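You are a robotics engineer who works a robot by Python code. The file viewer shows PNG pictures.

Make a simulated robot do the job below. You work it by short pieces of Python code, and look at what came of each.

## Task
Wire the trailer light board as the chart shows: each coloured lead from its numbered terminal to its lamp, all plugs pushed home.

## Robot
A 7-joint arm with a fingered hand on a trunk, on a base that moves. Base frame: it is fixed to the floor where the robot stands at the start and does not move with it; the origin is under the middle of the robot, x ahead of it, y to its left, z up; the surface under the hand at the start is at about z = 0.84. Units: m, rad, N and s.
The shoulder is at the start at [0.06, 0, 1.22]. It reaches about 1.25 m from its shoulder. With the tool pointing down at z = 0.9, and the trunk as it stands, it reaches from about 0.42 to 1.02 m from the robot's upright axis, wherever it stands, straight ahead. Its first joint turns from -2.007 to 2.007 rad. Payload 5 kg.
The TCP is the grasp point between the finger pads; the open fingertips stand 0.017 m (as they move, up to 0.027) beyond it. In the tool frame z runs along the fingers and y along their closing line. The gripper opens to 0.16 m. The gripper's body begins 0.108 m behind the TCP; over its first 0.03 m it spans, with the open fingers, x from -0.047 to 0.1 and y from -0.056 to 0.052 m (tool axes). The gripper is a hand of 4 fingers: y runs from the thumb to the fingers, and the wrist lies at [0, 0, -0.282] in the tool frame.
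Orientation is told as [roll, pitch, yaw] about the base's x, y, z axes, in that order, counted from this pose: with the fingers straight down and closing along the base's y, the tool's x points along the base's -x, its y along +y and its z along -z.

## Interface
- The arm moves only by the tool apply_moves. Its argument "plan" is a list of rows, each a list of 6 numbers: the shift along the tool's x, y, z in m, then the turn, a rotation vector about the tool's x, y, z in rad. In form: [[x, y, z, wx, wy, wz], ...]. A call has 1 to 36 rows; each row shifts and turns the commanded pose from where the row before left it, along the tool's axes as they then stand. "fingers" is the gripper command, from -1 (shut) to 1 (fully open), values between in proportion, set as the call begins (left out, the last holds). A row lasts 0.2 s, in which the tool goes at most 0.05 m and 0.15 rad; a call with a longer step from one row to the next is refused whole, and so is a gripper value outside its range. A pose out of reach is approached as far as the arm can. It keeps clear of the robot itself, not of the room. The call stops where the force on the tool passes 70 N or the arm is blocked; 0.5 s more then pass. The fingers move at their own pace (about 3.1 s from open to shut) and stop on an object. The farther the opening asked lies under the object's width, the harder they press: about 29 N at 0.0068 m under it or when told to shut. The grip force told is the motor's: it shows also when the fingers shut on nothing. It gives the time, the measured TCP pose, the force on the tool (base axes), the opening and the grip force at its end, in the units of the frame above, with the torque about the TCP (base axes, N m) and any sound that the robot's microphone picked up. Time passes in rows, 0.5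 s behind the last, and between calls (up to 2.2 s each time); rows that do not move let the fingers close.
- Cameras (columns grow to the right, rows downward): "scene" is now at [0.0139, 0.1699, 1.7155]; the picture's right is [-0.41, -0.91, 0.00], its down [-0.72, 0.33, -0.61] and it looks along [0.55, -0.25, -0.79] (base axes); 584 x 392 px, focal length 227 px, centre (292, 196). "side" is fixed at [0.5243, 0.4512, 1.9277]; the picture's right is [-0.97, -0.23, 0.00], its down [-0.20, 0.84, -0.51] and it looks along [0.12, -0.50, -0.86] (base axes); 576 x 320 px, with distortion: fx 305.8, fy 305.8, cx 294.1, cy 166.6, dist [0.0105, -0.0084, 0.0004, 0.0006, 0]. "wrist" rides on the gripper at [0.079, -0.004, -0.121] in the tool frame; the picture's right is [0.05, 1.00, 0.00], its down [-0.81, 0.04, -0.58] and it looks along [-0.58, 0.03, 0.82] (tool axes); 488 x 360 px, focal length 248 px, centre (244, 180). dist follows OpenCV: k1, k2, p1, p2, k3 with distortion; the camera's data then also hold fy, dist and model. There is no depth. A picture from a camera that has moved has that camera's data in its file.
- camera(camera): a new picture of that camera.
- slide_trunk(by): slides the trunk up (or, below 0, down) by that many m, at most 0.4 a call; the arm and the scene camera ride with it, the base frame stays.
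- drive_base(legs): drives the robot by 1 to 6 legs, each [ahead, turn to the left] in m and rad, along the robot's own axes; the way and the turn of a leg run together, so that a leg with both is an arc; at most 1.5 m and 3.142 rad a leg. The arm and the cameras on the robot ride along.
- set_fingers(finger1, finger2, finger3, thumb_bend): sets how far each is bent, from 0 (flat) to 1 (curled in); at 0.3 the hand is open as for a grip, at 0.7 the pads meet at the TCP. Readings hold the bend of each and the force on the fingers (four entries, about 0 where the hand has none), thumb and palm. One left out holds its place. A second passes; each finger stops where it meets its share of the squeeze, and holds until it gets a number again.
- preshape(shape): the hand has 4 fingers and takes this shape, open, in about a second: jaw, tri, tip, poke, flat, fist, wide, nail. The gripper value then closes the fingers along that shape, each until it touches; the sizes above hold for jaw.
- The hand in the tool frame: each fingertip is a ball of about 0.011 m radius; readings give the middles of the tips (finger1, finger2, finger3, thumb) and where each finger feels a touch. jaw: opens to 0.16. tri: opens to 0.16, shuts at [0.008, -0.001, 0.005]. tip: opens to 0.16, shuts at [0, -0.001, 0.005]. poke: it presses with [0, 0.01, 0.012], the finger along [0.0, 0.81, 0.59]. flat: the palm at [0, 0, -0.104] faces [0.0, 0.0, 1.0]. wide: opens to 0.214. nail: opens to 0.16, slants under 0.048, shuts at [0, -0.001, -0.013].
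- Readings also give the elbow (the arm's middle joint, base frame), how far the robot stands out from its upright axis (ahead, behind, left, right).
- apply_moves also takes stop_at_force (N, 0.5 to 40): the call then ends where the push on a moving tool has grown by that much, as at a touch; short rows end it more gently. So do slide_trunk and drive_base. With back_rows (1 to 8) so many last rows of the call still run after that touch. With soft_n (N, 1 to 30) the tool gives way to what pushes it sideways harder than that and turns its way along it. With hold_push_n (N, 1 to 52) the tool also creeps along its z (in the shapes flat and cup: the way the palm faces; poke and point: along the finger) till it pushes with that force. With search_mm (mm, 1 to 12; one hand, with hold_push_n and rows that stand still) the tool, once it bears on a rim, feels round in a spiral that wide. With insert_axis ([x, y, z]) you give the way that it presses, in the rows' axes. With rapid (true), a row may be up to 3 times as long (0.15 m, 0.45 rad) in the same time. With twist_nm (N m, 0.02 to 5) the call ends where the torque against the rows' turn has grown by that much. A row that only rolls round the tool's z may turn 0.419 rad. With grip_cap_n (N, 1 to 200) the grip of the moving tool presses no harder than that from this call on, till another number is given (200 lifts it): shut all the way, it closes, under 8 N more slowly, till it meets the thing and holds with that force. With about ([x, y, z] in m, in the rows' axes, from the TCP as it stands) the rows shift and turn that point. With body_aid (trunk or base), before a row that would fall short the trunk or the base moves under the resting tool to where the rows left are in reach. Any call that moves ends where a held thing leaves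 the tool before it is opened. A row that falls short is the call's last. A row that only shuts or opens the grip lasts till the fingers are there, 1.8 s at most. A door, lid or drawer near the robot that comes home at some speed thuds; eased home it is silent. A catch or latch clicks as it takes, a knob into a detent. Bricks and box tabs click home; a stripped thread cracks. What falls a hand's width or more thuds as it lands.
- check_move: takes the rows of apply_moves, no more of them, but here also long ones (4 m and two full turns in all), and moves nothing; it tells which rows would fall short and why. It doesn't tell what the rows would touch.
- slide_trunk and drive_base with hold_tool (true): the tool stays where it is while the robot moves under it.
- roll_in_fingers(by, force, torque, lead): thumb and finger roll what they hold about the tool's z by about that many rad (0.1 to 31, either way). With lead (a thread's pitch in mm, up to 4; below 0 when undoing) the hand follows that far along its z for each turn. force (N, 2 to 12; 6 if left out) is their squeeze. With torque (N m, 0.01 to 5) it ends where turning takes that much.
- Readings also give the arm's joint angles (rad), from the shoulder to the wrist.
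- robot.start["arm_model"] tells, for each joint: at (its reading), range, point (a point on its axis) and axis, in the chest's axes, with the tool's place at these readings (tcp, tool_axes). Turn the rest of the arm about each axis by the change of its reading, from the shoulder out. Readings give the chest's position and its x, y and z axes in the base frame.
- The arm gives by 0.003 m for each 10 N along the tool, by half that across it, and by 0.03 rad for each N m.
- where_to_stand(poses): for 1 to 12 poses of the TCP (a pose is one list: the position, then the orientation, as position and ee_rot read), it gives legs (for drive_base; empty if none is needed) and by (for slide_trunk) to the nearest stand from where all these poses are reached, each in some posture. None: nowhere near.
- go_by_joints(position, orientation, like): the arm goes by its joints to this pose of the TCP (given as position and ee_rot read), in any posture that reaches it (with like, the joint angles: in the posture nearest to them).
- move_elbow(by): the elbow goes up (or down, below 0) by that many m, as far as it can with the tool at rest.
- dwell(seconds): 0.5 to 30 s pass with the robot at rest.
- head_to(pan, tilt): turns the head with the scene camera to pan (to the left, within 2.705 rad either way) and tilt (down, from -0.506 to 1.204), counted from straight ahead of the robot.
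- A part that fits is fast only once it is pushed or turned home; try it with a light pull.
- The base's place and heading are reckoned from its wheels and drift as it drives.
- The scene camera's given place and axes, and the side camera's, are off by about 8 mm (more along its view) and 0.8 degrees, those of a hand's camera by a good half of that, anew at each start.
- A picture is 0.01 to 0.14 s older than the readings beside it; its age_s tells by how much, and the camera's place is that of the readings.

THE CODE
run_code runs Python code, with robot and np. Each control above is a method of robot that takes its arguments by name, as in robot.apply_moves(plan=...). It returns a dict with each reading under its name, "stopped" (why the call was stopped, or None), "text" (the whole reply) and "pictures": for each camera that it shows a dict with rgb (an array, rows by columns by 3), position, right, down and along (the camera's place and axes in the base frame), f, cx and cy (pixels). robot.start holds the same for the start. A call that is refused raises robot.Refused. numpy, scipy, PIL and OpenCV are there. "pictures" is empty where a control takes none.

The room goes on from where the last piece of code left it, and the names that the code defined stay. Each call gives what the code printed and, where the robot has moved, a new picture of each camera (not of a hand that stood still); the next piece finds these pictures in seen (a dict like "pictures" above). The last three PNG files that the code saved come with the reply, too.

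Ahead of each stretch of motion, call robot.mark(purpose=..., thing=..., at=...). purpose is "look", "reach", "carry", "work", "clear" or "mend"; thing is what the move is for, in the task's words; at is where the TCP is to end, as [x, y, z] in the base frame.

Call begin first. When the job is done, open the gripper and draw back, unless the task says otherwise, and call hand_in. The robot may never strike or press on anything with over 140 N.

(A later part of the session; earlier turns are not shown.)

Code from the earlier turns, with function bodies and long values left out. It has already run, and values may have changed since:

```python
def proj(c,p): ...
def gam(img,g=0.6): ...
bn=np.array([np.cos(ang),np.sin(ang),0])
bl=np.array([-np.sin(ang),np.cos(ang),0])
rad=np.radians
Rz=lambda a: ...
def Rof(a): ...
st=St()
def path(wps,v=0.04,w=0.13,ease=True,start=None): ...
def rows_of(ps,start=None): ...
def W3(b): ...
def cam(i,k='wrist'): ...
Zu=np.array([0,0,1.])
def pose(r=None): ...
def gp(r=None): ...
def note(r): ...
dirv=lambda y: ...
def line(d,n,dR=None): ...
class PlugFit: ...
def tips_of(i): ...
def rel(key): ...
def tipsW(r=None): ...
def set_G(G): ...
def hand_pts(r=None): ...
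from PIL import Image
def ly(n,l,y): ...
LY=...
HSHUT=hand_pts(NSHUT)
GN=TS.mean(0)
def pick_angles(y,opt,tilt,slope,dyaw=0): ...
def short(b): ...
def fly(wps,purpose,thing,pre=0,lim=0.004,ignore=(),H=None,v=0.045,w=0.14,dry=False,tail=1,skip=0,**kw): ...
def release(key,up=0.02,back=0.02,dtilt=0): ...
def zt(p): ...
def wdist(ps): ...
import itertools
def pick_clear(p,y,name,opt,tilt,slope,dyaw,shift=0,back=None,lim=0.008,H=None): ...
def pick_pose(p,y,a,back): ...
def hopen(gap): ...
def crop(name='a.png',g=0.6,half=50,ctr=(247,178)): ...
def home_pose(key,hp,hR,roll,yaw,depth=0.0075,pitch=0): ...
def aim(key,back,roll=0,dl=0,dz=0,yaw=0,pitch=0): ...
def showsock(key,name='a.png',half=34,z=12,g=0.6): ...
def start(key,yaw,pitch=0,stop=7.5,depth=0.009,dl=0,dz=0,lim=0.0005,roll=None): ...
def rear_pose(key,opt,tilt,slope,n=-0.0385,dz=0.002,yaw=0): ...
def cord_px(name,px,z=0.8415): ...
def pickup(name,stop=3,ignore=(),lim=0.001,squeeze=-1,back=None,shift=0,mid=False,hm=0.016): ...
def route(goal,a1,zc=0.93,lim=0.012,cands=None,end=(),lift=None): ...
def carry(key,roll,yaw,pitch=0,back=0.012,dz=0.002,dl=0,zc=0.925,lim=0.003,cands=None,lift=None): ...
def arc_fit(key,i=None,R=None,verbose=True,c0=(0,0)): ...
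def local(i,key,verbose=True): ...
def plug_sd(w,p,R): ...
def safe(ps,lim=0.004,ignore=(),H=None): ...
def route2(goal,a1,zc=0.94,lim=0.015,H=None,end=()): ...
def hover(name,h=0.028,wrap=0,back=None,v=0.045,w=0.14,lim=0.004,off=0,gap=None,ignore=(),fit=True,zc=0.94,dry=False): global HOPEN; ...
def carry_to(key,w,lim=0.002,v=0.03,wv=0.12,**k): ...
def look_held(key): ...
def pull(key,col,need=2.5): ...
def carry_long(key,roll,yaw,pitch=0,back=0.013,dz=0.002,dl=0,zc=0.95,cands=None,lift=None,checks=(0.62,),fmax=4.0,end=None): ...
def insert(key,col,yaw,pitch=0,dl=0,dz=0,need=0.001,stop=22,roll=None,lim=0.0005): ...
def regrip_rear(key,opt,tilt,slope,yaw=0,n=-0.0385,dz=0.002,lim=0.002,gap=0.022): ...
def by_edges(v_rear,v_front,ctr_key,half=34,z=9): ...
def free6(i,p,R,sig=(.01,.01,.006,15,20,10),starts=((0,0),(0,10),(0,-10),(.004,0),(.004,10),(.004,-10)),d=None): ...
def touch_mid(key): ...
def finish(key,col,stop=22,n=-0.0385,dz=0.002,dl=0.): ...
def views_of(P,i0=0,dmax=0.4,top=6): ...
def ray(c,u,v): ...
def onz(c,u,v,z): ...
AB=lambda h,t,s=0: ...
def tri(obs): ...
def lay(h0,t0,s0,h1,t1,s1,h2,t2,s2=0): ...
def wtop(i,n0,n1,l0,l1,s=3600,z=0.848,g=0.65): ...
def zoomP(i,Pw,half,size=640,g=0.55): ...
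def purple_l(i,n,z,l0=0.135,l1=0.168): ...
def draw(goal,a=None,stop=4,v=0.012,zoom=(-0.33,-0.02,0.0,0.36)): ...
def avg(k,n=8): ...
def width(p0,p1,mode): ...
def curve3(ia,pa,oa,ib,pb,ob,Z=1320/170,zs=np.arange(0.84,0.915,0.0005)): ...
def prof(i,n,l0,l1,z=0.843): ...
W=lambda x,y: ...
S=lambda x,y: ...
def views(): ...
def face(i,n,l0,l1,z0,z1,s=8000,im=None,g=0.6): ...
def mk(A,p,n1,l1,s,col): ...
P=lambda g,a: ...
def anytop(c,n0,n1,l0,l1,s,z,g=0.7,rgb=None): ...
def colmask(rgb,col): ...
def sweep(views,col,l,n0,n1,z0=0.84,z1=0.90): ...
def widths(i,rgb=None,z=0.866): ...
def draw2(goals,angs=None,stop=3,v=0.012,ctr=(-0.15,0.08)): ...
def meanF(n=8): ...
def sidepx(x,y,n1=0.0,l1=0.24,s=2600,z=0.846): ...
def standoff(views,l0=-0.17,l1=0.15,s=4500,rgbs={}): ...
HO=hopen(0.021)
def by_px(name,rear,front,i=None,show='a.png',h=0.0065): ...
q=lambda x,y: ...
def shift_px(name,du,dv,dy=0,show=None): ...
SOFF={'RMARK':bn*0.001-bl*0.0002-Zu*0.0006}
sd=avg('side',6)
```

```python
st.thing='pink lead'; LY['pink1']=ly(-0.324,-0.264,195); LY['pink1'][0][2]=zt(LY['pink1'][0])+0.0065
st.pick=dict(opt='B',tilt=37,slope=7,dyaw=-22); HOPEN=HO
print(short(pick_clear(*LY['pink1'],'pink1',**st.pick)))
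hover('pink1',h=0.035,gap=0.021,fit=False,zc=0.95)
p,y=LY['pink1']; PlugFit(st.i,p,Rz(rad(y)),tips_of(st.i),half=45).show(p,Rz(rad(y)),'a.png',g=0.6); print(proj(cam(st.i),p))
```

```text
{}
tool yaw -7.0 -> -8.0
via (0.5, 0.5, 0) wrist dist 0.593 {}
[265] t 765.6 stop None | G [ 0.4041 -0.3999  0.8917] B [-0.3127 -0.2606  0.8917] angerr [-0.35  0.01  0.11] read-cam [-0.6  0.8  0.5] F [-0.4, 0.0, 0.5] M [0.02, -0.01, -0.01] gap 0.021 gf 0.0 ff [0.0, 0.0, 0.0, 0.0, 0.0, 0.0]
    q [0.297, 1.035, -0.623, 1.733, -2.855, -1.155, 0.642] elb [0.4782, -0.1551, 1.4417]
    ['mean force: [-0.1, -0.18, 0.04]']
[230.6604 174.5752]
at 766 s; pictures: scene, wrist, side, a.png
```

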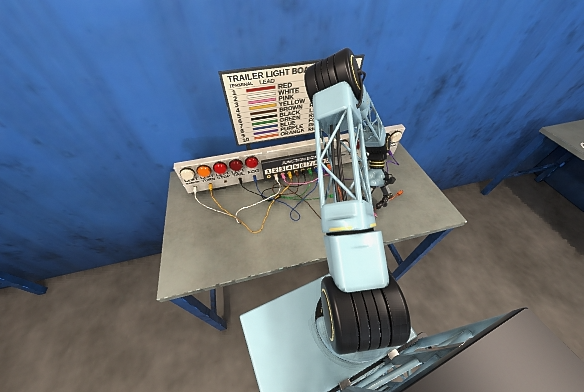

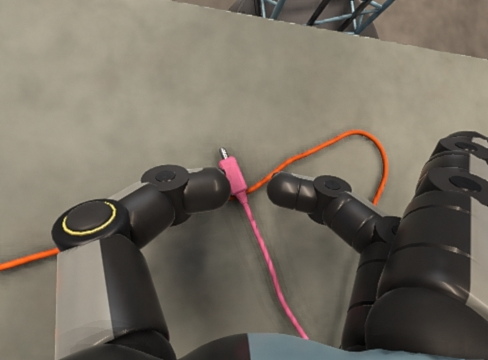

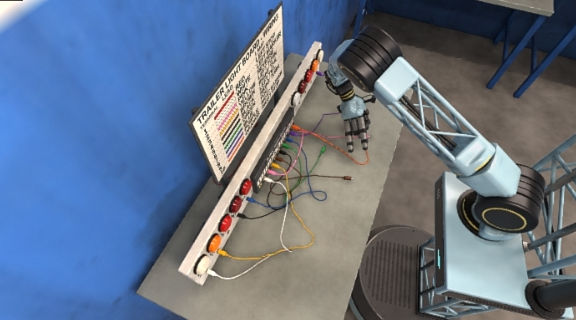

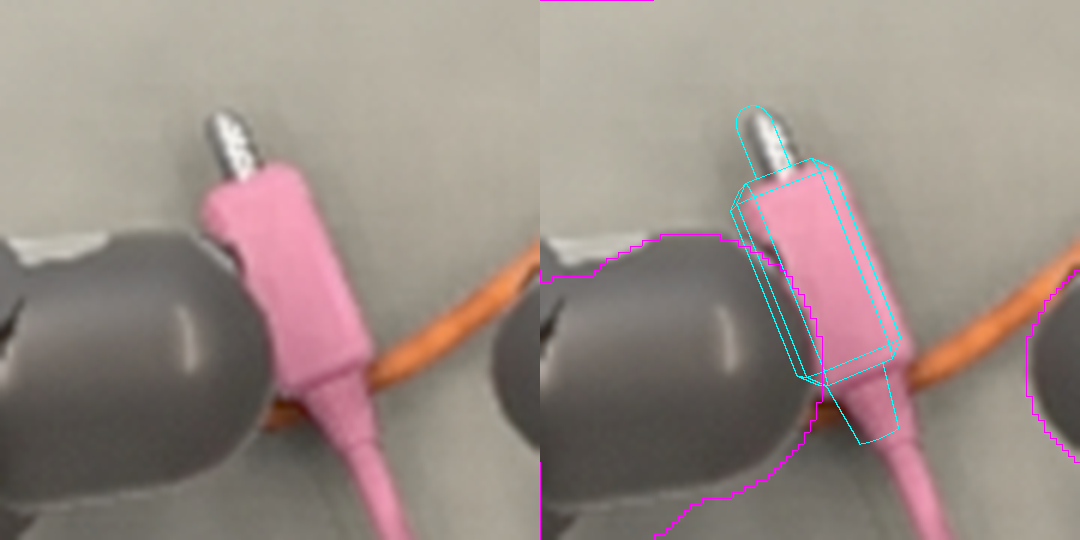

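```python
print([ (j['range']) for j in robot.start['arm_model']['joints']] if 'joints' in robot.start['arm_model'] else robot.start['arm_model'])
shift_px('pink1',2.3,1.3,2); st.pick=dict(opt='B',tilt=37,slope=9,dyaw=-23)
p,y=LY['pink1']; a=pick_angles(y,**st.pick); g=pick_pose(p,y,a,0.0087)
print(robot.check_move(plan=rows_of(path([(g,a)],0.012,0.06)))['text'][:200])
pickup('pink1',back=0.0087); crop()
```

```text
{'at': [0.59516, 0.27157, 0.25953, 1.88234, -0.08063, 0.99746, -1.87187], 'range': [[-1.95477, 1.95477], [-0.31416, 2.70526], [-2.56563, 2.56563], [0.03491, 2.56563], [-2.86234, 2.86234], [-2.00713, 2.00713], [-3.00197, 3.00197]], 'point': [[0.06, 0.0, -0.1], [0.06, 0.0, 0.0], [0.0932, -0.0225, 0.1443], [0.2104, -0.0884, 0.4697], [0.35, -0.1354, 0.426], [0.6015, -0.2133, 0.2561], [0.6016, -0.2132, 0.1861]], 'axis': [[0.0, 0.0, -1.0], [0.5607, 0.828, 0.0], [0.2221, -0.1504, 0.9633], [0.3372, 0.9389, 0.0688], [0.8027, -0.2486, -0.542], [0.2965, 0.955, 0.0012], [0.0007, 0.0011, -1.0]], 'slides': [False, False, False, False, False, False, False], 'tcp': [0.6017, -0.213, -0.0256], 'tool_axes': [[-1.0, 0.0, -0.0007], [0.0, 1.0, 0.0011], [0.0007, 0.0011, -1.0]]}
pink1 [-0.3231 -0.2622  0.8455] 197
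every row is in reach
fingertips at the last pose, as now bent (base frame): [[0.39, -0.281, 0.893], [0.403, -0.374, 0.858], [0.442, -0.276, 0.862], [0.398, -0.417, 0.85]]
[266] t 767.4 stop stopped in row 3: the force on the tool changed by as much as was asked; the commanded pose now lies on the row's line, as far along as the tool got | G [ 0.4001 -0.3968  0.8683] B [-0.3172 -0.2582  0.8683] angerr [-0.25  0.03  0.03] read-cam [1.1 1.3 0.7] F [0.7, 0.0, 0.8] M [-0.01, 0.01, 0.02] gap 0.0211 gf 0.0 ff [0.0, 0.0, 0.0, 0.0, 0.5, 0.1]
    q [0.284, 1.093, -0.648, 1.721, -2.794, -1.154, 0.569] elb [0.4918, -0.1539, 1.4171]
    ['touch: [-, -, -, [-0.0076, -0.0142, -0.002]]', "stopped in row 3: the force on the tool changed by as much as was asked; the commanded pose now lies on the row's line, as far along as the tool got"]
   tip heights mm [68.9 34.2 36.9 25.9] touch z [None, None, None, 0.8528] zt 0.839 off along,across mm 1.6 -0.9
NOT CLOSED
Traceback (most recent call last):
  File "code342", line 5, in <module>
    pickup('pink1',back=0.0087); crop()
    ~~~~~~^^^^^^^^^^^^^^^^^^^^^
  File "code153", line 19, in pickup
    if not r['stopped'] or th[3]>0.017: print('NOT CLOSED'); crop(); raise SystemExit
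                                                                     ^^^^^^^^^^^^^^^^
SystemExit
at 768 s; pictures: scene, wrist, side, a.png
```

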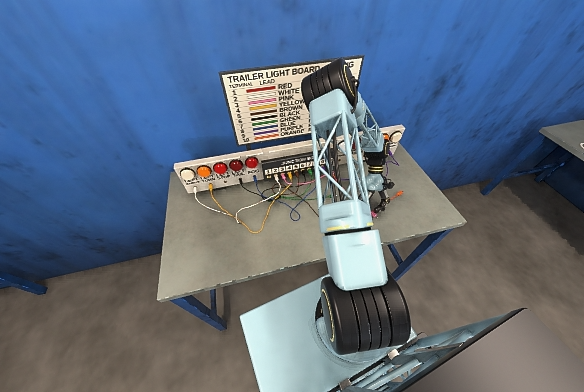

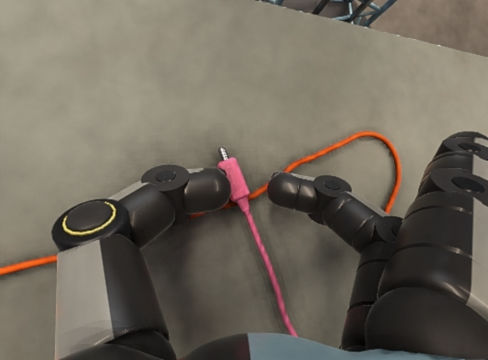

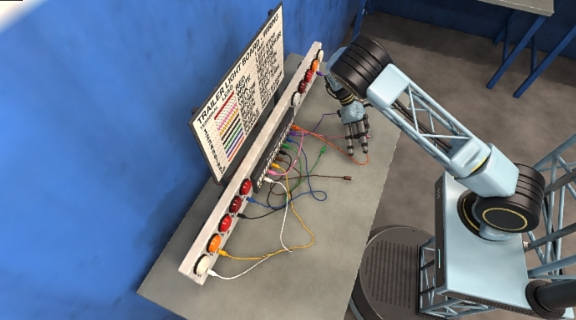

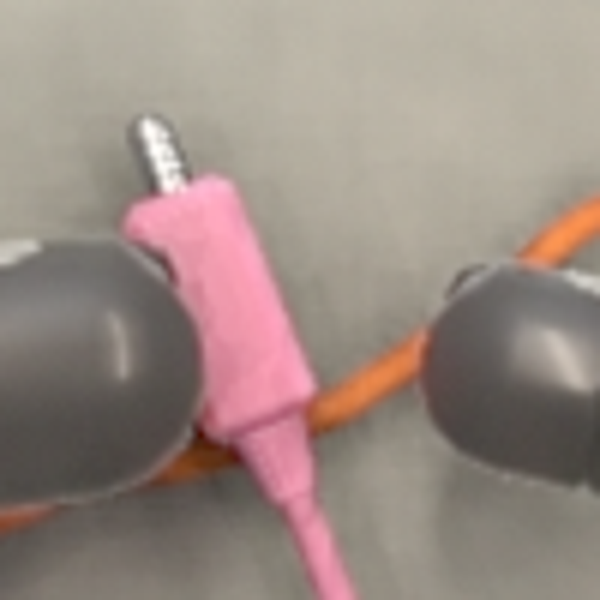

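```python
p,y=LY['pink1']; PlugFit(st.i,p,Rz(rad(y)),tips_of(st.i),half=45).show(p,Rz(rad(y)),'a.png',g=0.6)
pt,Rt=pose(); tp=pt+Rt@np.array([-0.0076,-0.0142,-0.002]); d=tp-p; print('touch along,left,up mm',(np.array([d@dirv(y),d@dirv(y+90),d[2]])*1e3).round(1))
for t in tipsW()[[1,3]]: d=t-p; print((np.array([d@dirv(y),d@dirv(y+90),d[2]])*1e3).round(1))
```

```text
touch along,left,up mm [-2.6  7.4  7.3]
[-16.  -21.1  27.7]
[ 1.1 19.  19.4]
at 768 s; pictures: a.png
```

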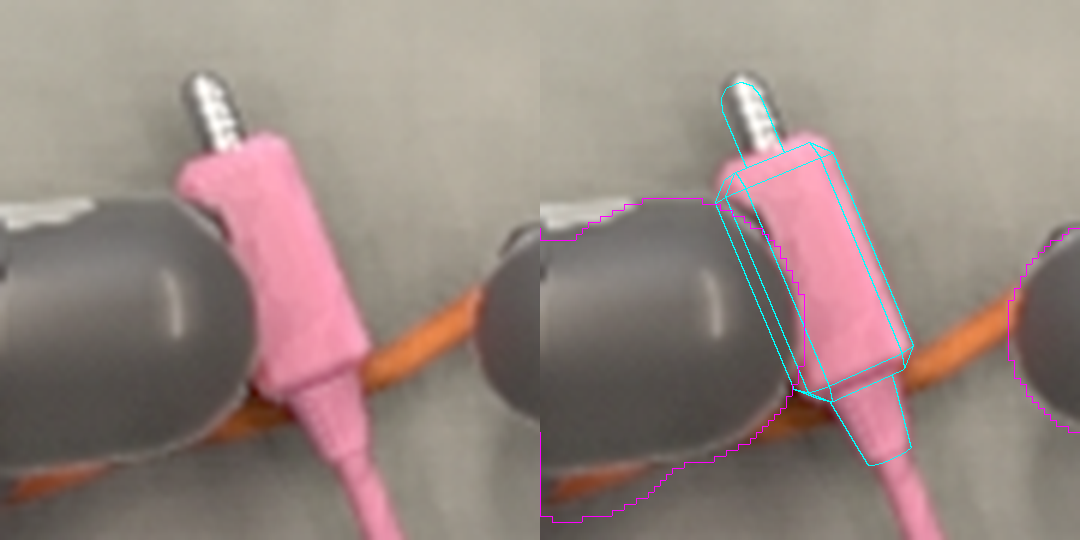

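```python
shift_px('pink1',0,-1.3,0)
pickup('pink1',back=0.009,shift=0.003); crop()
```

```text
pink1 [-0.3239 -0.2622  0.8455] 197
[267] t 768.5 stop stopped in row 1: the force on the tool changed by as much as was asked; the commanded pose now lies on the row's line, as far along as the tool got | G [ 0.4    -0.3982  0.8678] B [-0.317  -0.2595  0.8678] angerr [-0.31  0.02  0.02] read-cam [-0.1  1.8  0. ] F [0.0, -0.1, 0.1] M [0.01, 0.03, 0.0] gap 0.021 gf 0.0 ff [0.0, 0.0, 0.0, 0.0, 0.0, 0.0]
    q [0.286, 1.093, -0.648, 1.721, -2.794, -1.154, 0.569] elb [0.4915, -0.1539, 1.4177]
    ["stopped in row 1: the force on the tool changed by as much as was asked; the commanded pose now lies on the row's line, as far along as the tool got"]
   tip heights mm [72.8 33.6 37.5 25.4] touch z [None, None, None, None] zt 0.839 off along,across mm 0.4 -2.0
NOT CLOSED
Traceback (most recent call last):
  File "code344", line 2, in <module>
    pickup('pink1',back=0.009,shift=0.003); crop()
    ~~~~~~^^^^^^^^^^^^^^^^^^^^^^^^^^^^^^^^
  File "code153", line 19, in pickup
    if not r['stopped'] or th[3]>0.017: print('NOT CLOSED'); crop(); raise SystemExit
                                                                     ^^^^^^^^^^^^^^^^
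SystemExit
at 768 s; pictures: scene, wrist, side, a.png
```

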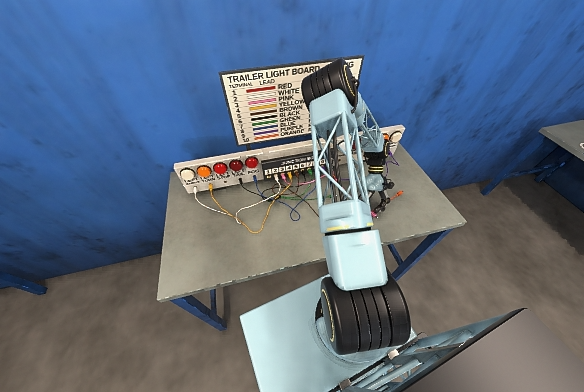

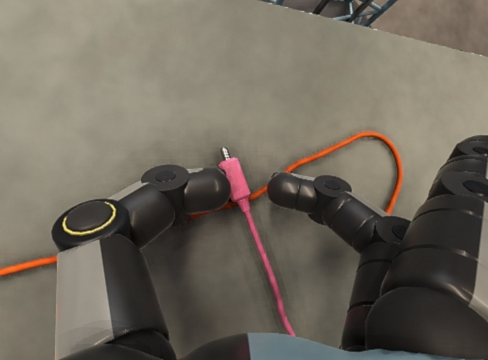

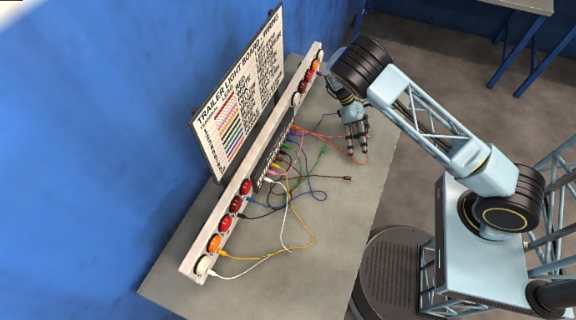

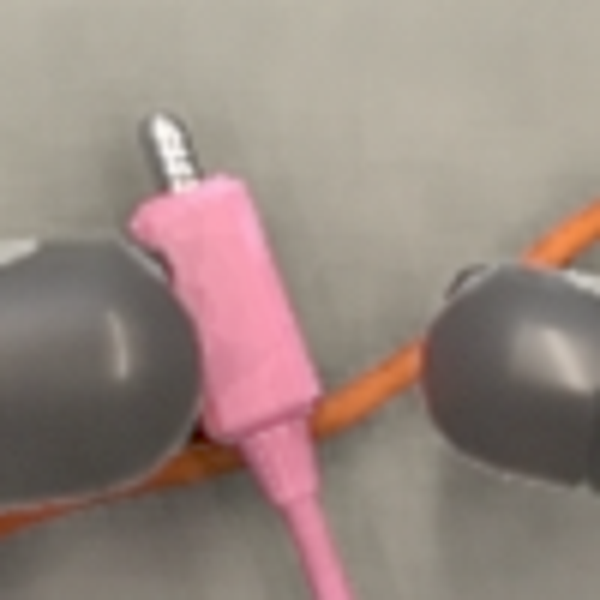

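```python
p,y=LY['pink1']; side=dirv(y+st.pick['dyaw']+90)
r=robot.apply_moves(plan=line(Zu*0.002+side*0.001,1)[:1]+line(side*0.0032,1)); note(r)
pickup('pink1',back=0.009,shift=0.004); crop()
```

```text
[268] t 769.3 stop None | G [ 0.4003 -0.3998  0.8681] B [-0.3165 -0.2611  0.8681] angerr [-0.06  0.05 -0.05] read-cam [-0.4 -0.6  0.6] F [0.5, -0.7, 0.4] M [-0.02, -0.02, 0.01] gap 0.021 gf 0.1 ff [0.0, 0.1, 0.1, 0.0, 0.0, 0.1]
    q [0.255, 1.122, -0.705, 1.712, -2.74, -1.175, 0.518] elb [0.5018, -0.1461, 1.403]
[269] t 770.9 stop stopped in row 5: the force on the tool changed by as much as was asked; the commanded pose now lies on the row's line, as far along as the tool got | G [ 0.4026 -0.4014  0.8588] B [-0.3139 -0.2623  0.8588] angerr [-0.15 -0.02 -0.  ] read-cam [-1.   0.5 -0.8] F [0.2, 0.5, 1.0] M [-0.06, 0.03, 0.04] gap 0.021 gf 0.0 ff [0.0, 0.0, 0.0, 0.1, 1.0, 0.0]
    q [0.211, 1.178, -0.775, 1.702, -2.66, -1.196, 0.457] elb [0.5185, -0.1299, 1.3805]
    ['touch: [-, -, -, [-0.0078, -0.0495, -0.0088]]', "stopped in row 5: the force on the tool changed by as much as was asked; the commanded pose now lies on the row's line, as far along as the tool got"]
   tip heights mm [64.2 24.7 28.8 16.4] touch z [None, None, None, 0.8409] zt 0.839 off along,across mm -1.5 0.9
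[270] t 773.2 stop None | G [ 0.4007 -0.4028  0.8573] B [-0.3155 -0.2639  0.8573] angerr [-0.12 -0.03  0.  ] read-cam [-0.2  1.7  0.4] F [-0.3, 0.4, 3.0] M [-0.04, -0.02, 0.03] gap 0.121 gf 22.1 ff [0.0, 22.9, 0.1, 0.0, 21.8, 0.0]
    q [0.213, 1.176, -0.775, 1.703, -2.66, -1.196, 0.457] elb [0.5155, -0.126, 1.381]
    ['mean force: [0.61, -0.1, 2.32]', 'touch: [-, [-0.0011, 0.0049, -0.0048], -, [-0.0011, -0.007, -0.0037]]']
   tips [0.0001, 0.0114, -0.013] [-0.0005, -0.017, -0.014] behind centre mm 6.8
held: shift mm [ 1.7 -0.1 -0.4] rot [-1.7  1.2  0.8] cost 24489 [27668, 27698, 27883, 27663, 34493] tips mid in plug mm [-8.7  1.3 10.4]
   plug roll,pitch,yaw [-10.6   1.4 174.6] pinch square to 174
at 773 s; pictures: scene, wrist, side, a.png
```

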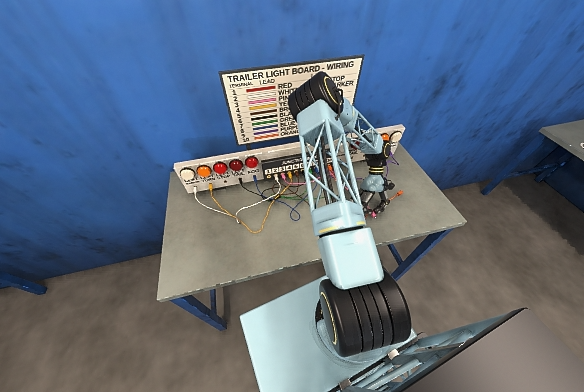

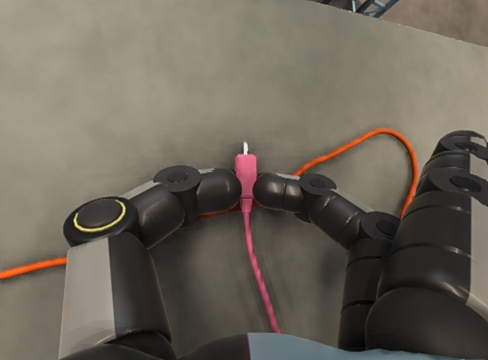

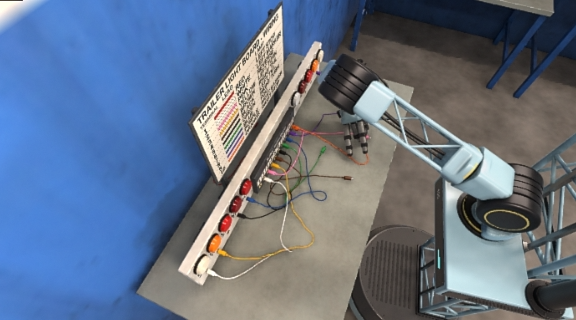

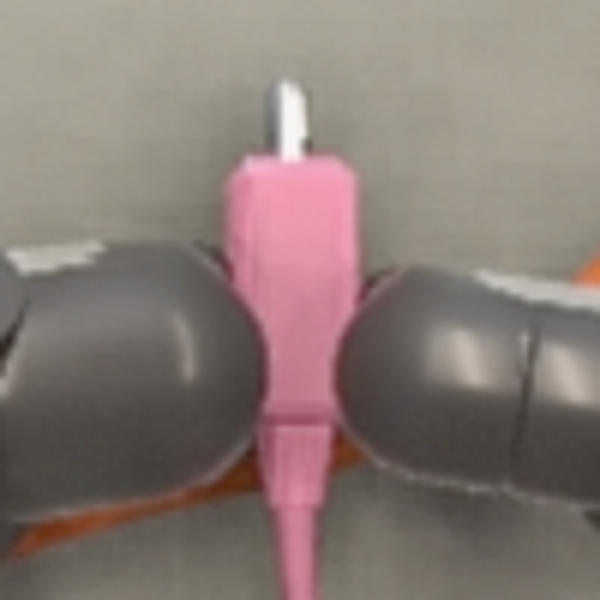

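```python
for roll in (10,14,17,20):
    for yaw in (0,3,6):
        for pitch in (0,-2):
            p_,R_=home_pose('REV',st.hp,st.hR,roll,yaw,depth=0.004,pitch=pitch); print(roll,yaw,pitch,short(safe([(p_,R_)],0.006)))
st.soff=np.zeros(3)
for tilt,slope,yaw in itertools.product((42,46,50),(-8,-11,-14),(2,5)):
    g,a=rear_pose('REV','B',tilt,slope,n=-0.039,dz=0.003,yaw=yaw); g2=g+bn*0.0075
    print(tilt,slope,yaw,short(safe([(g-Rof(a)@GN,Rof(a))],0.005,H=hopen(0.022))),short(safe([(g2-Rof(a)@GN,Rof(a))],0.005,H=HSHUT)))
```

```text
10 0 0 {'f1-board': -3.2, 'th-jbox': -2.4, 'th2-jbox': -3.9}
10 0 -2 {'f1-board': -3.0, 'th-jbox': -1.8, 'th2-jbox': -3.3}
10 3 0 {'f1-board': -9.6, 'th-jbox': 0.3, 'th2-jbox': -1.2}
10 3 -2 {'f1-board': -9.4, 'th-jbox': 0.9, 'th2-jbox': -0.6}
10 6 0 {'f1-board': -16.0, 'f1-lampsR': 5.0, 'th-jbox': 2.9, 'th2-jbox': 1.4}
10 6 -2 {'f1-board': -15.8, 'th-jbox': 3.5, 'th2-jbox': 2.0}
14 0 0 {'f1-board': -3.2, 'th-jbox': -1.4, 'th2-jbox': -2.9}
14 0 -2 {'f1-board': -3.3, 'th-jbox': -0.8, 'th2-jbox': -2.3}
14 3 0 {'f1-board': -9.6, 'th-jbox': 1.2, 'th2-jbox': -0.3}
14 3 -2 {'f1-board': -9.7, 'th-jbox': 1.8, 'th2-jbox': 0.3}
14 6 0 {'f1-board': -16.0, 'th-jbox': 3.8, 'th2-jbox': 2.3}
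14 6 -2 {'f1-board': -16.1, 'th-jbox': 4.4, 'th2-jbox': 2.9}
17 0 0 {'f1-board': -3.2, 'f3-table': 4.2, 'th-jbox': -0.5, 'th2-jbox': -2.0}
17 0 -2 {'f1-board': -3.5, 'f3-table': 2.0, 'th-jbox': 0.1, 'th2-jbox': -1.4}
17 3 0 {'f1-board': -9.6, 'f3-table': 4.2, 'th-jbox': 2.0, 'th2-jbox': 0.5}
17 3 -2 {'f1-board': -9.9, 'f3-table': 2.0, 'th-jbox': 2.7, 'th2-jbox': 1.2}
17 6 0 {'f1-board': -16.0, 'f3-table': 4.2, 'th-jbox': 4.6, 'th2-jbox': 3.1}
17 6 -2 {'f1-board': -16.3, 'f3-table': 2.0, 'th-jbox': 5.3, 'th2-jbox': 3.8}
20 0 0 {'f1-board': -3.2, 'f3-table': -2.1, 'th-jbox': 0.5, 'th2-jbox': -1.0}
20 0 -2 {'f1-board': -3.7, 'f3-table': -4.3, 'th-jbox': 1.2, 'th2-jbox': -0.3}
20 3 0 {'f1-board': -9.6, 'f3-table': -2.1, 'th-jbox': 3.0, 'th2-jbox': 1.5}
20 3 -2 {'f1-board': -10.1, 'f3-table': -4.3, 'th-jbox': 3.7, 'th2-jbox': 2.2}
20 6 0 {'f1-board': -15.9, 'f3-table': -2.1, 'th-jbox': 5.5, 'th2-jbox': 4.0, 'cam-lampsR': 5.2}
20 6 -2 {'f1-board': -16.4, 'f3-table': -4.3, 'th2-jbox': 4.7, 'cam-lampsR': 5.2}
42 -8 2 {'th-plug10': 2.7, 'th2-plug10': 1.2} {'f1-board': 2.3, 'th-jbox': 2.3, 'th2-jbox': 0.8}
42 -8 5 {'f1-board': 2.4, 'th-plug10': 3.0, 'th2-plug10': 1.5} {'f1-board': -4.4, 'th-jbox': 4.4, 'th2-jbox': 2.9}
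42 -11 2 {'th-plug10': 4.7, 'th2-plug10': 3.2} {'f1-board': 2.3, 'th-jbox': 2.4, 'th2-jbox': 0.9}
42 -11 5 {'f1-board': 2.4, 'th-plug10': 4.9, 'th2-plug10': 3.4} {'f1-board': -4.4, 'th-jbox': 4.5, 'th2-jbox': 3.0}
42 -14 2 {'f3-table': 4.9} {'f1-board': 2.3, 'f3-table': 4.9, 'th-jbox': 2.5, 'th2-jbox': 1.0}
42 -14 5 {'f1-board': 2.4, 'f3-table': 4.9} {'f1-board': -4.4, 'f3-table': 4.9, 'th-jbox': 4.6, 'th2-jbox': 3.1}
46 -8 2 {'th-plug10': 2.6, 'th2-plug10': 1.1} {'f1-board': 4.4, 'th-jbox': 2.5, 'th2-jbox': 1.0}
46 -8 5 {'f1-board': 4.5, 'th-plug10': 2.9, 'th2-plug10': 1.4} {'f1-board': -2.3, 'th-jbox': 4.6, 'th2-jbox': 3.1}
46 -11 2 {'th-plug10': 4.6, 'th2-plug10': 3.1} {'f1-board': 4.4, 'th-jbox': 2.6, 'th2-jbox': 1.1}
46 -11 5 {'f1-board': 4.4, 'th-plug10': 4.8, 'th2-plug10': 3.3} {'f1-board': -2.4, 'th-jbox': 4.7, 'th2-jbox': 3.2}
46 -14 2 {'f3-table': 2.9} {'f1-board': 4.4, 'f3-table': 2.9, 'th-jbox': 2.7, 'th2-jbox': 1.2}
46 -14 5 {'f1-board': 4.5, 'f3-table': 2.9} {'f1-board': -2.3, 'f3-table': 2.9, 'th-jbox': 4.8, 'th2-jbox': 3.3}
50 -8 2 {'th-plug10': 2.5, 'th2-plug10': 1.0} {'th-jbox': 2.7, 'th2-jbox': 1.2}
50 -8 5 {'th-plug10': 2.8, 'th2-plug10': 1.3} {'f1-board': -0.2, 'th-jbox': 4.8, 'th2-jbox': 3.3}
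50 -11 2 {'th-plug10': 4.4, 'th2-plug10': 2.9} {'th-jbox': 2.7, 'th2-jbox': 1.2}
50 -11 5 {'th-plug10': 4.7, 'th2-plug10': 3.2} {'f1-board': -0.2, 'th-jbox': 4.8, 'th2-jbox': 3.3}
50 -14 2 {'f3-table': 1.1} {'f3-table': 1.1, 'th-jbox': 2.8, 'th2-jbox': 1.3}
50 -14 5 {'f3-table': 1.1} {'f1-board': -0.2, 'f3-table': 1.1, 'th-jbox': 4.9, 'th2-jbox': 3.4}
at 773 s; pictures: none, as the robot has not moved
```

```python
st.thing='pink lead'; g,a=aim('REV',0.010,roll=17,yaw=-0.5,pitch=-1,dz=0.002); cur=gp(); print(st.a,a)
m=st.a*0.5+a*0.5; m[2]=6
w=[(cur+Zu*0.035+bn*0.005,st.a+[-4,0,0,0]),(W3([-0.215,-0.245,0.965]),m),(g-bn*0.035+Zu*0.035,a*0.93+st.a*0.07),(g-bn*0.008+Zu*0.010,a),(g,a)]
ps=path(w,0.04,0.135); print(len(ps),short(safe(ps[3:],0.010)),wdist(ps))
fly(w,'carry',st.thing,skip=3,v=0.04,w=0.135,tail=2,lim=0.002); look_held('REV')
Image.fromarray(gam(cam(st.i)['rgb'],0.55)).resize((1220,900),Image.LANCZOS).save('b.png')
```

```text
[ -6.7447 -37.       9.9769   3.    ] [-191.6041  -38.6379  -17.7565    3.    ]
27 {'f1-lampsR': 9.2, 'f3-table': 5.1, 'th2-jbox': 9.9} 0.6134802213549129
[271] t 779.2 stop None | G [ 0.7109 -0.4122  0.8974] B [-0.0083 -0.2202  0.8974] angerr [ 0.58 -0.11 -0.14] read-cam [-1.4  0.5 -0.2] F [-0.2, 0.4, 0.4] M [-0.01, 0.02, 0.04] gap 0.121 gf 21.6 ff [0.1, 22.5, 0.1, 0.0, 21.0, 0.1]
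    q [0.145, 1.065, -0.819, 1.913, -1.157, -1.101, 2.861] elb [0.502, -0.0959, 1.437]
    ['mean force: [0.22, -0.04, 0.05]', 'touch: [-, [-0.0008, 0.0052, -0.0038], -, [-0.0008, -0.0077, -0.003]]']
   arc REV l,z mm [ 1.5 -0.2] R 8.25 inliers 42 of 45
held: shift mm [ 0.3  0.2 -0.3] rot [ 0.9 -0.5 -0. ] cost 17806 [18806, 18785, 18780] tips mid in plug mm [-9.   0.9 10.2]
pin tip from REV: n -8.0 l -1.2 z 3.3 mm; roll,pitch,yaw [18.5 -1.4 -0.8]
at 779 s; pictures: scene, wrist, side, a.png, b.png
```

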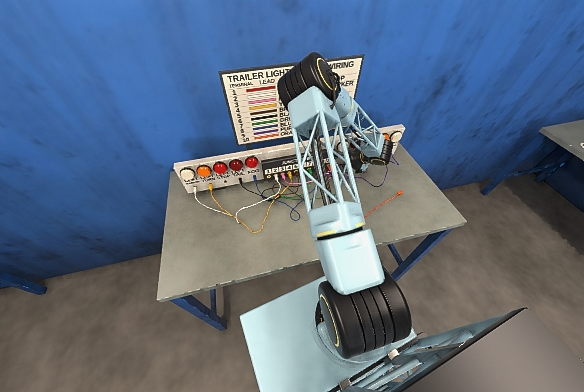

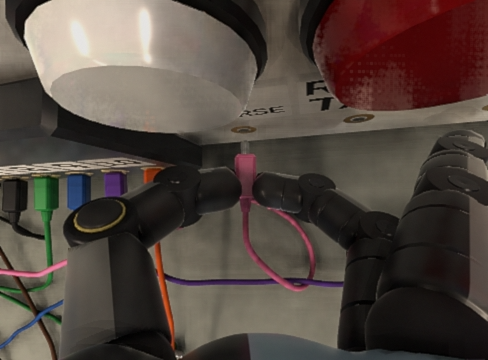

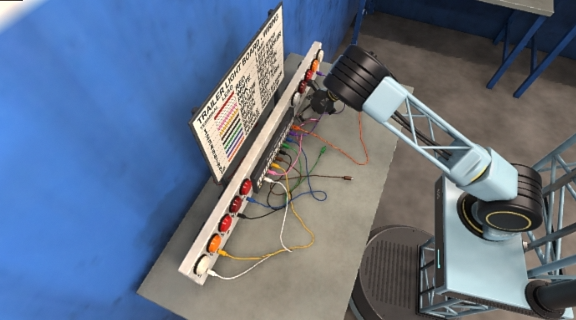

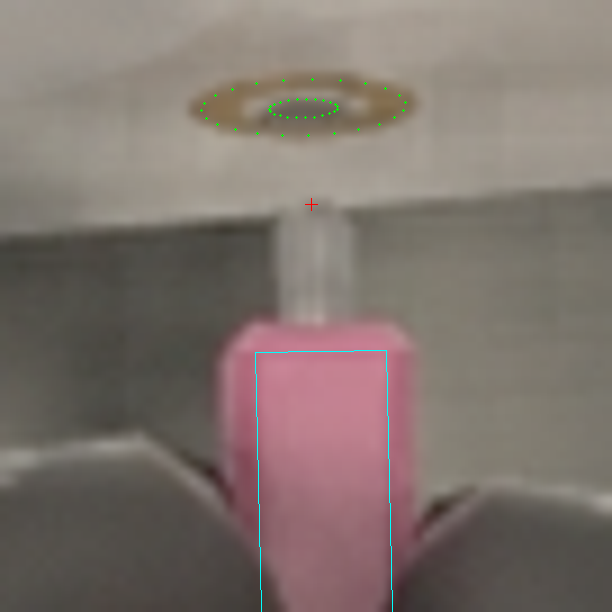

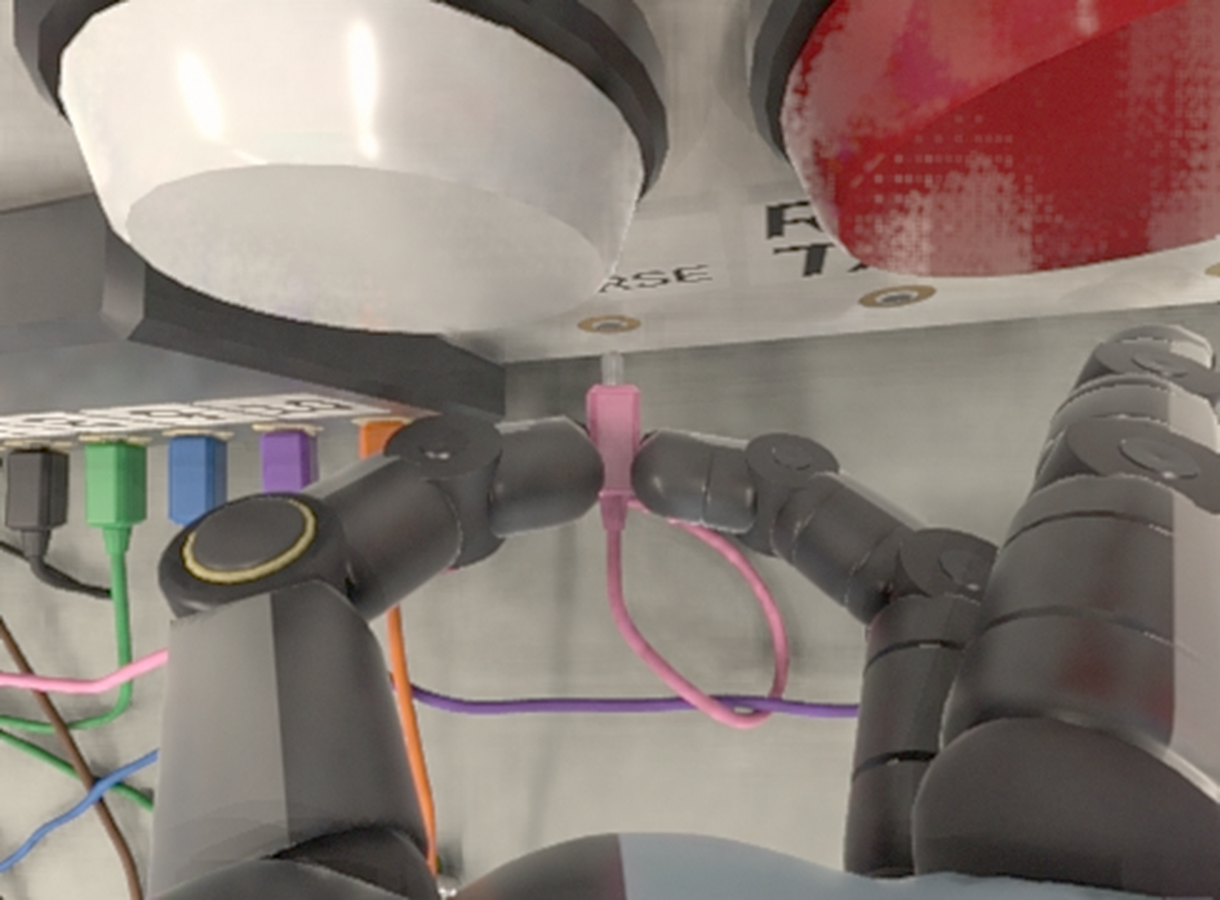

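```python
SOFF['REV']=bl*0.0015+Zu*0.0; st.soff=SOFF['REV'].copy()
start('REV',yaw=-0.5,pitch=-1,roll=17,lim=-0.0052,dz=0.0002); st.soff=SOFF['REV'].copy(); rel('REV')
g,a=rear_pose('REV','B',46,-11,n=-0.039,dz=0.003,yaw=2); G0=st.G.copy(); set_G(GN)
print(robot.check_move(plan=rows_of(path([(g,a),(g+bn*0.01,a)],0.01,0.05)))['text'][:300]); set_G(G0)
```

```text
[272] t 781.3 stop stopped in row 8: the force on the tool changed by as much as was asked; the commanded pose now lies on the row's line, as far along as the tool got | G [ 0.7208 -0.4131  0.8933] B [ 0.0016 -0.2194  0.8933] angerr [-0.23  0.01  0.33] read-cam [-1.1  1.2  1.1] F [-2.1, 0.6, 0.2] M [0.02, 0.01, 0.1] gap 0.1246 gf 22.9 ff [0.0, 22.7, 0.1, 0.0, 23.7, 0.0]
    q [0.133, 1.07, -0.819, 1.894, -1.157, -1.07, 2.859] elb [0.5062, -0.09, 1.4314]
    ['touch: [-, [-0.0013, 0.0051, -0.0046], -, [0.0004, -0.0079, -0.0029]]', "stopped in row 8: the force on the tool changed by as much as was asked; the commanded pose now lies on the row's line, as far along as the tool got"]
   arc: too few points 0
   socket offset from 0 neighbours [0. 0.]
pin tip from REV: n 1.6 l 0.8 z -1.1 mm; roll,pitch,yaw [16.8 -1.  -0.2]
pin tip from REV: n 1.6 l -0.7 z -1.1 mm; roll,pitch,yaw [16.8 -1.  -0.2]
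every row is in reach
fingertips at the last pose, as now bent (base frame): [[0.689, -0.529, 0.901], [0.688, -0.417, 0.896], [0.643, -0.521, 0.863], [0.692, -0.389, 0.902]]
at 781 s; pictures: scene, wrist, side, a.png
```

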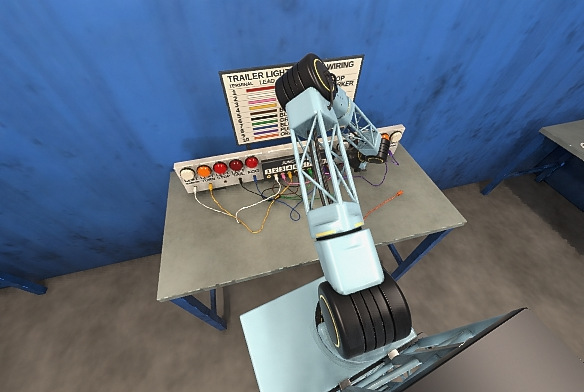

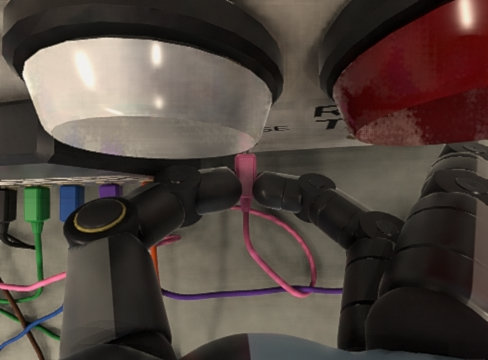

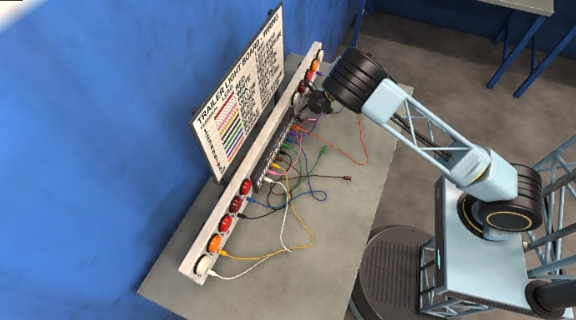

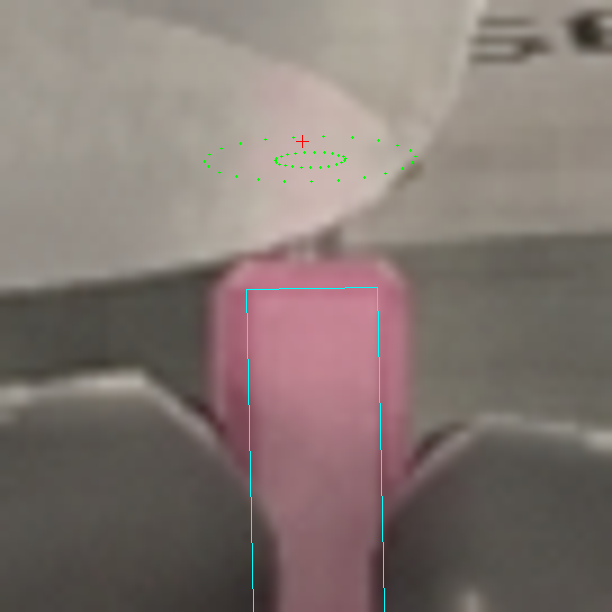

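```python
print(short(safe([pose()],0.008)),st.r['fingertips'],st.r['bend'])
for roll,yaw,pitch in [(17,-0.2,-1),(17,0.7,-1),(17,1.2,-1),(18,1.0,-1),(17,1.0,-3),(16,1.0,-4)]:
    p_,R_=home_pose('REV',st.hp,st.hR,roll,yaw,depth=0.003,pitch=pitch); print(roll,yaw,pitch,short(safe([(p_+bl*0.001-Zu*0.001,R_)],0.006)))
Image.fromarray(gam(avg('wrist',6),0.55)).resize((1464,1080),Image.LANCZOS).save('b.png')
```

```text
{'f1-board': 1.4, 'f3-table': 4.8, 'th-jbox': 1.1, 'th2-jbox': -0.4} [[0.0296, 0.1206, -0.0102], [-0.0006, 0.012, -0.0122], [-0.0301, 0.1269, -0.0163], [-0.0005, -0.017, -0.014]] [0.05, 0.74, 0.01, 0.59]
17 -0.2 -1 {'f1-board': 0.1, 'f3-table': 4.5, 'th-jbox': -0.1, 'th2-jbox': -1.6}
17 0.7 -1 {'f1-board': -1.9, 'f3-table': 4.5, 'th-jbox': 0.7, 'th2-jbox': -0.8}
17 1.2 -1 {'f1-board': -3.0, 'f3-table': 4.5, 'th-jbox': 1.1, 'th2-jbox': -0.4}
18 1.0 -1 {'f1-board': -2.6, 'f3-table': 2.4, 'th-jbox': 1.2, 'th2-jbox': -0.3}
17 1.0 -3 {'f1-board': -2.8, 'f3-table': 2.3, 'th-jbox': 1.6, 'th2-jbox': 0.1}
16 1.0 -4 {'f1-board': -2.7, 'f3-table': 3.3, 'th-jbox': 1.7, 'th2-jbox': 0.2}
at 781 s; pictures: b.png
```

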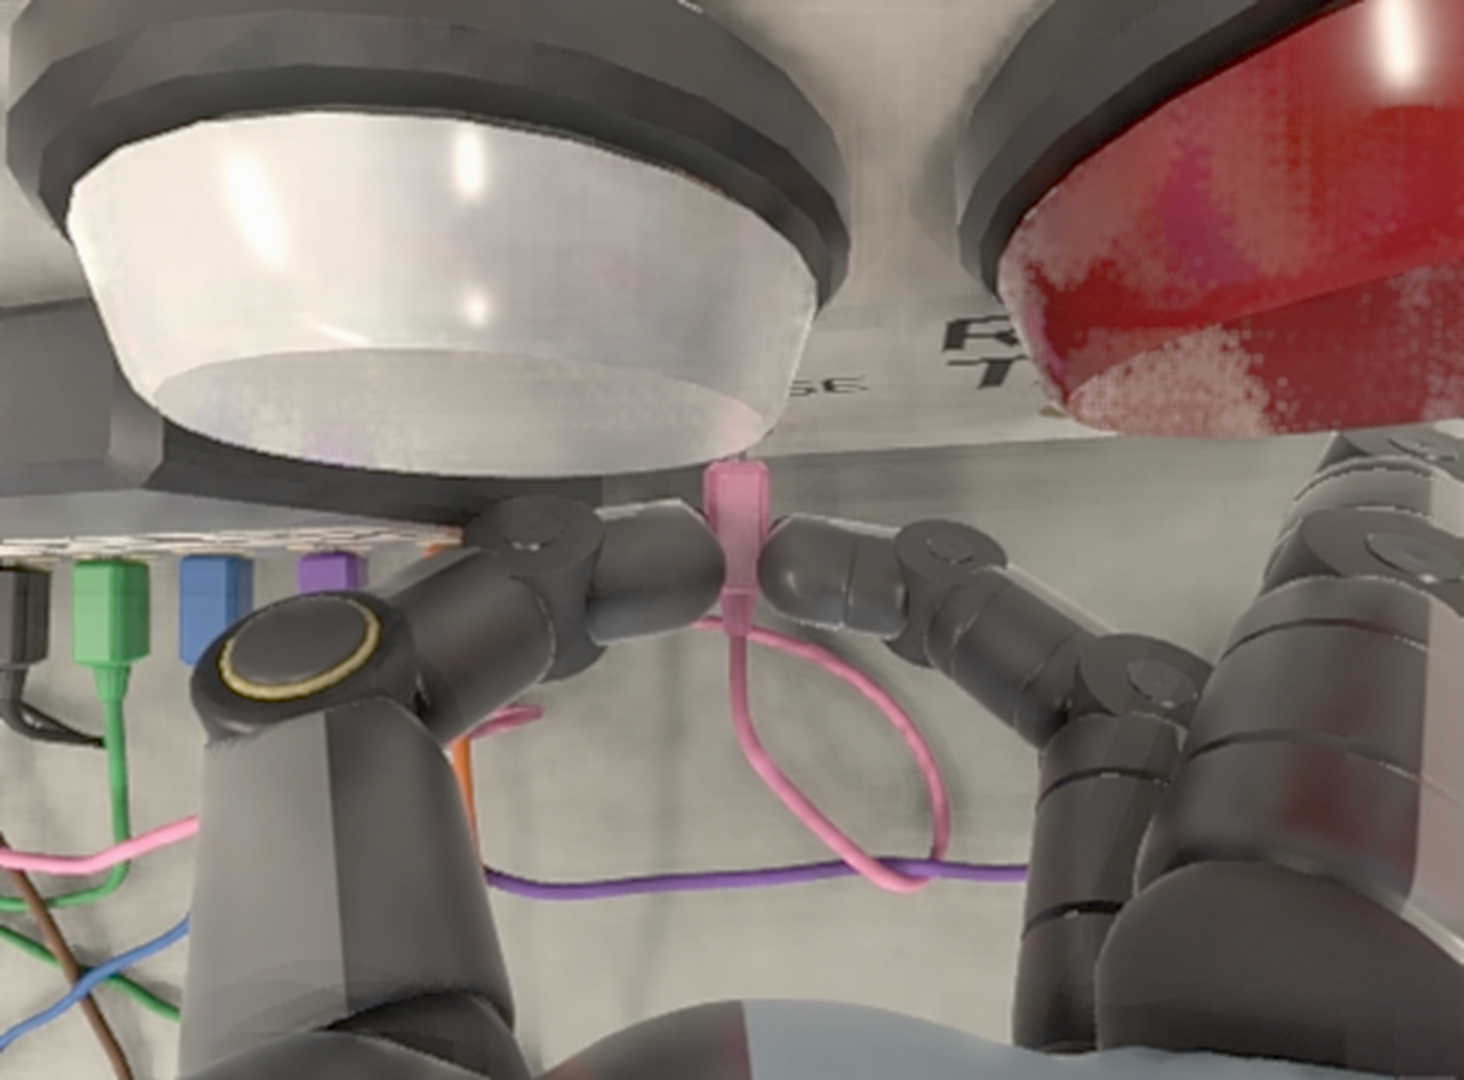

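```python
r=robot.set_fingers(finger1=0); note(r); print(r['bend'])
g,a=aim('REV',0.0,roll=17,yaw=1.2,pitch=-2.3); cur=gp()
ps=path([(cur+bn*0.0006+bl*0.0003+Zu*0.0004,a)],0.002,0.015,ease=False); p1,R1=ps[-1]; ps+=[(p1+bn*0.001*j,R1) for j in (1,2,3)]
r=robot.apply_moves(plan=rows_of(ps)+[[0.]*6],stop_at_force=6); st.a=np.array(a); note(r); st.soff=SOFF['REV'].copy(); rel('REV'); showsock('REV',z=9); print(short(safe([pose()],0.008)))
```

```text
[273] t 782.3 stop None | G [ 0.7208 -0.4131  0.8934] B [ 0.0016 -0.2194  0.8934] angerr [-0.24  0.02  0.34] read-cam [-1.1  1.2  1.1] F [-2.0, 0.0, -0.4] M [-0.02, -0.02, 0.09] gap 0.1312 gf 23.3 ff [0.0, 22.7, 0.0, 0.0, 23.4, 0.0]
    q [0.133, 1.07, -0.819, 1.894, -1.157, -1.07, 2.859] elb [0.5062, -0.09, 1.4314]
    ['mean force: [-1.78, -0.39, -0.18]', 'touch: [-, [-0.0011, 0.0048, -0.0038], -, [0.0005, -0.0081, -0.0027]]']
[0.0, 0.74, 0.01, 0.59]
[274] t 784.2 stop stopped in row 7: the force on the tool changed by as much as was asked; the commanded pose now lies on the row's line, as far along as the tool got | G [ 0.7215 -0.4138  0.8951] B [ 0.0024 -0.22    0.8951] angerr [ 0.01 -0.02 -0.44] read-cam [-0.8  3.   1.2] F [-1.0, -0.5, 0.3] M [-0.02, 0.01, -0.02] gap 0.1311 gf 22.4 ff [0.0, 24.2, 0.1, 0.1, 21.9, 0.0]
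    q [0.147, 1.072, -0.81, 1.892, -1.147, -1.091, 2.827] elb [0.5035, -0.0994, 1.4303]
    ['touch: [-, [-0.0012, 0.0057, -0.0034], -, [-0.0011, -0.0081, -0.0033]]', "stopped in row 7: the force on the tool changed by as much as was asked; the commanded pose now lies on the row's line, as far along as the tool got"]
pin tip from REV: n 2.4 l -1.3 z 0.7 mm; roll,pitch,yaw [17.  -2.3  0.8]
{'f1-board': 2.1, 'f3-table': 4.7, 'th-jbox': 2.7, 'th2-jbox': 1.2}
at 784 s; pictures: scene, wrist, side, a.png
```

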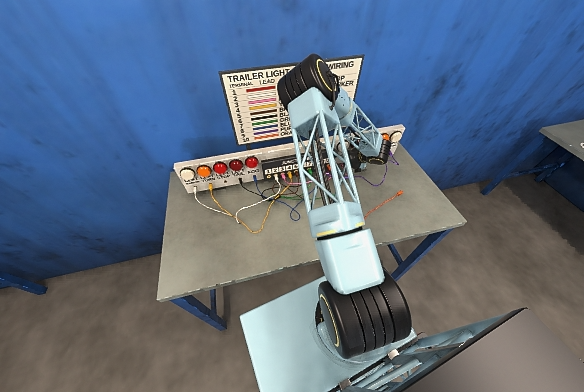

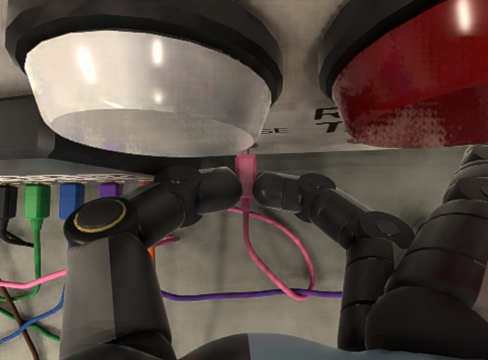

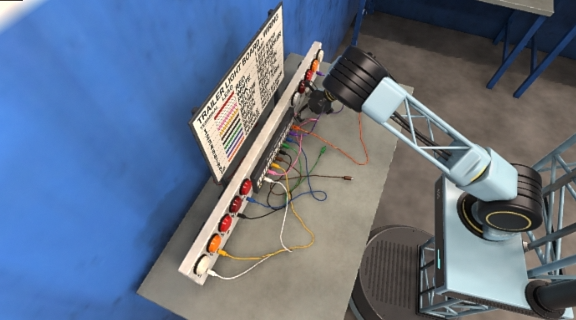

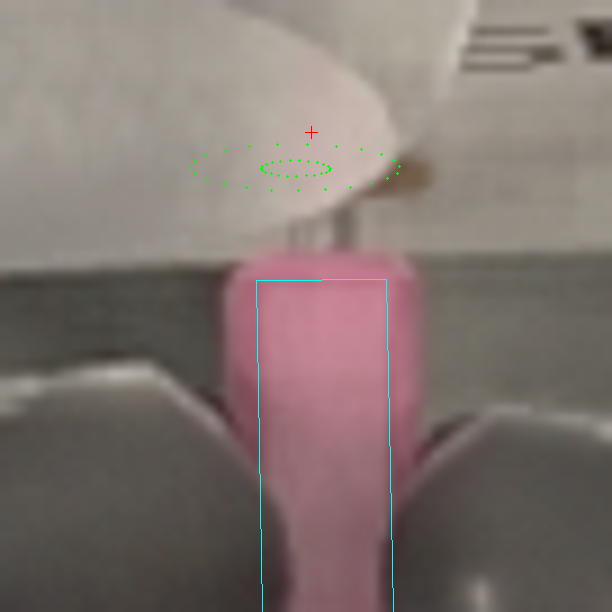

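```python
import inspect
print(SOFF)
st.soff=np.array([0.,0.,0.])
regrip_rear('REV','B',46,-11,yaw=2,n=-0.039,dz=0.003,lim=0.001)
print(st.soff)
st.soff=np.array([0.,0.,0.])
```

```text
{'RMARK': array([ 0.001 , -0.0004, -0.0006]), 'REV': array([0.0003, 0.0015, 0.    ])}
[275] t 787.0 stop None | G [ 0.682  -0.4044  0.8979] B [-0.0381 -0.2175  0.8979] angerr [0.06 0.28 0.22] read-cam [-1.  -0.3  0.7] F [-0.1, -0.1, -0.2] M [-0.01, -0.02, 0.01] gap 0.0227 gf 0.0 ff [0.0, 0.0, 0.0, 0.0, 0.1, 0.0]
    q [0.11, 1.084, -0.801, 1.986, -0.929, -1.1, 2.592] elb [0.5073, -0.0797, 1.4248]
   arc REV l,z mm [ 1.3 -1.7] R 8.25 inliers 24 of 25
   tips [[-38.3, -20.6, -0.6], [-37.9, 24.3, 7.2]]
[ 0.0002  0.0013 -0.0017]
at 787 s; pictures: scene, wrist, side, a.png
```

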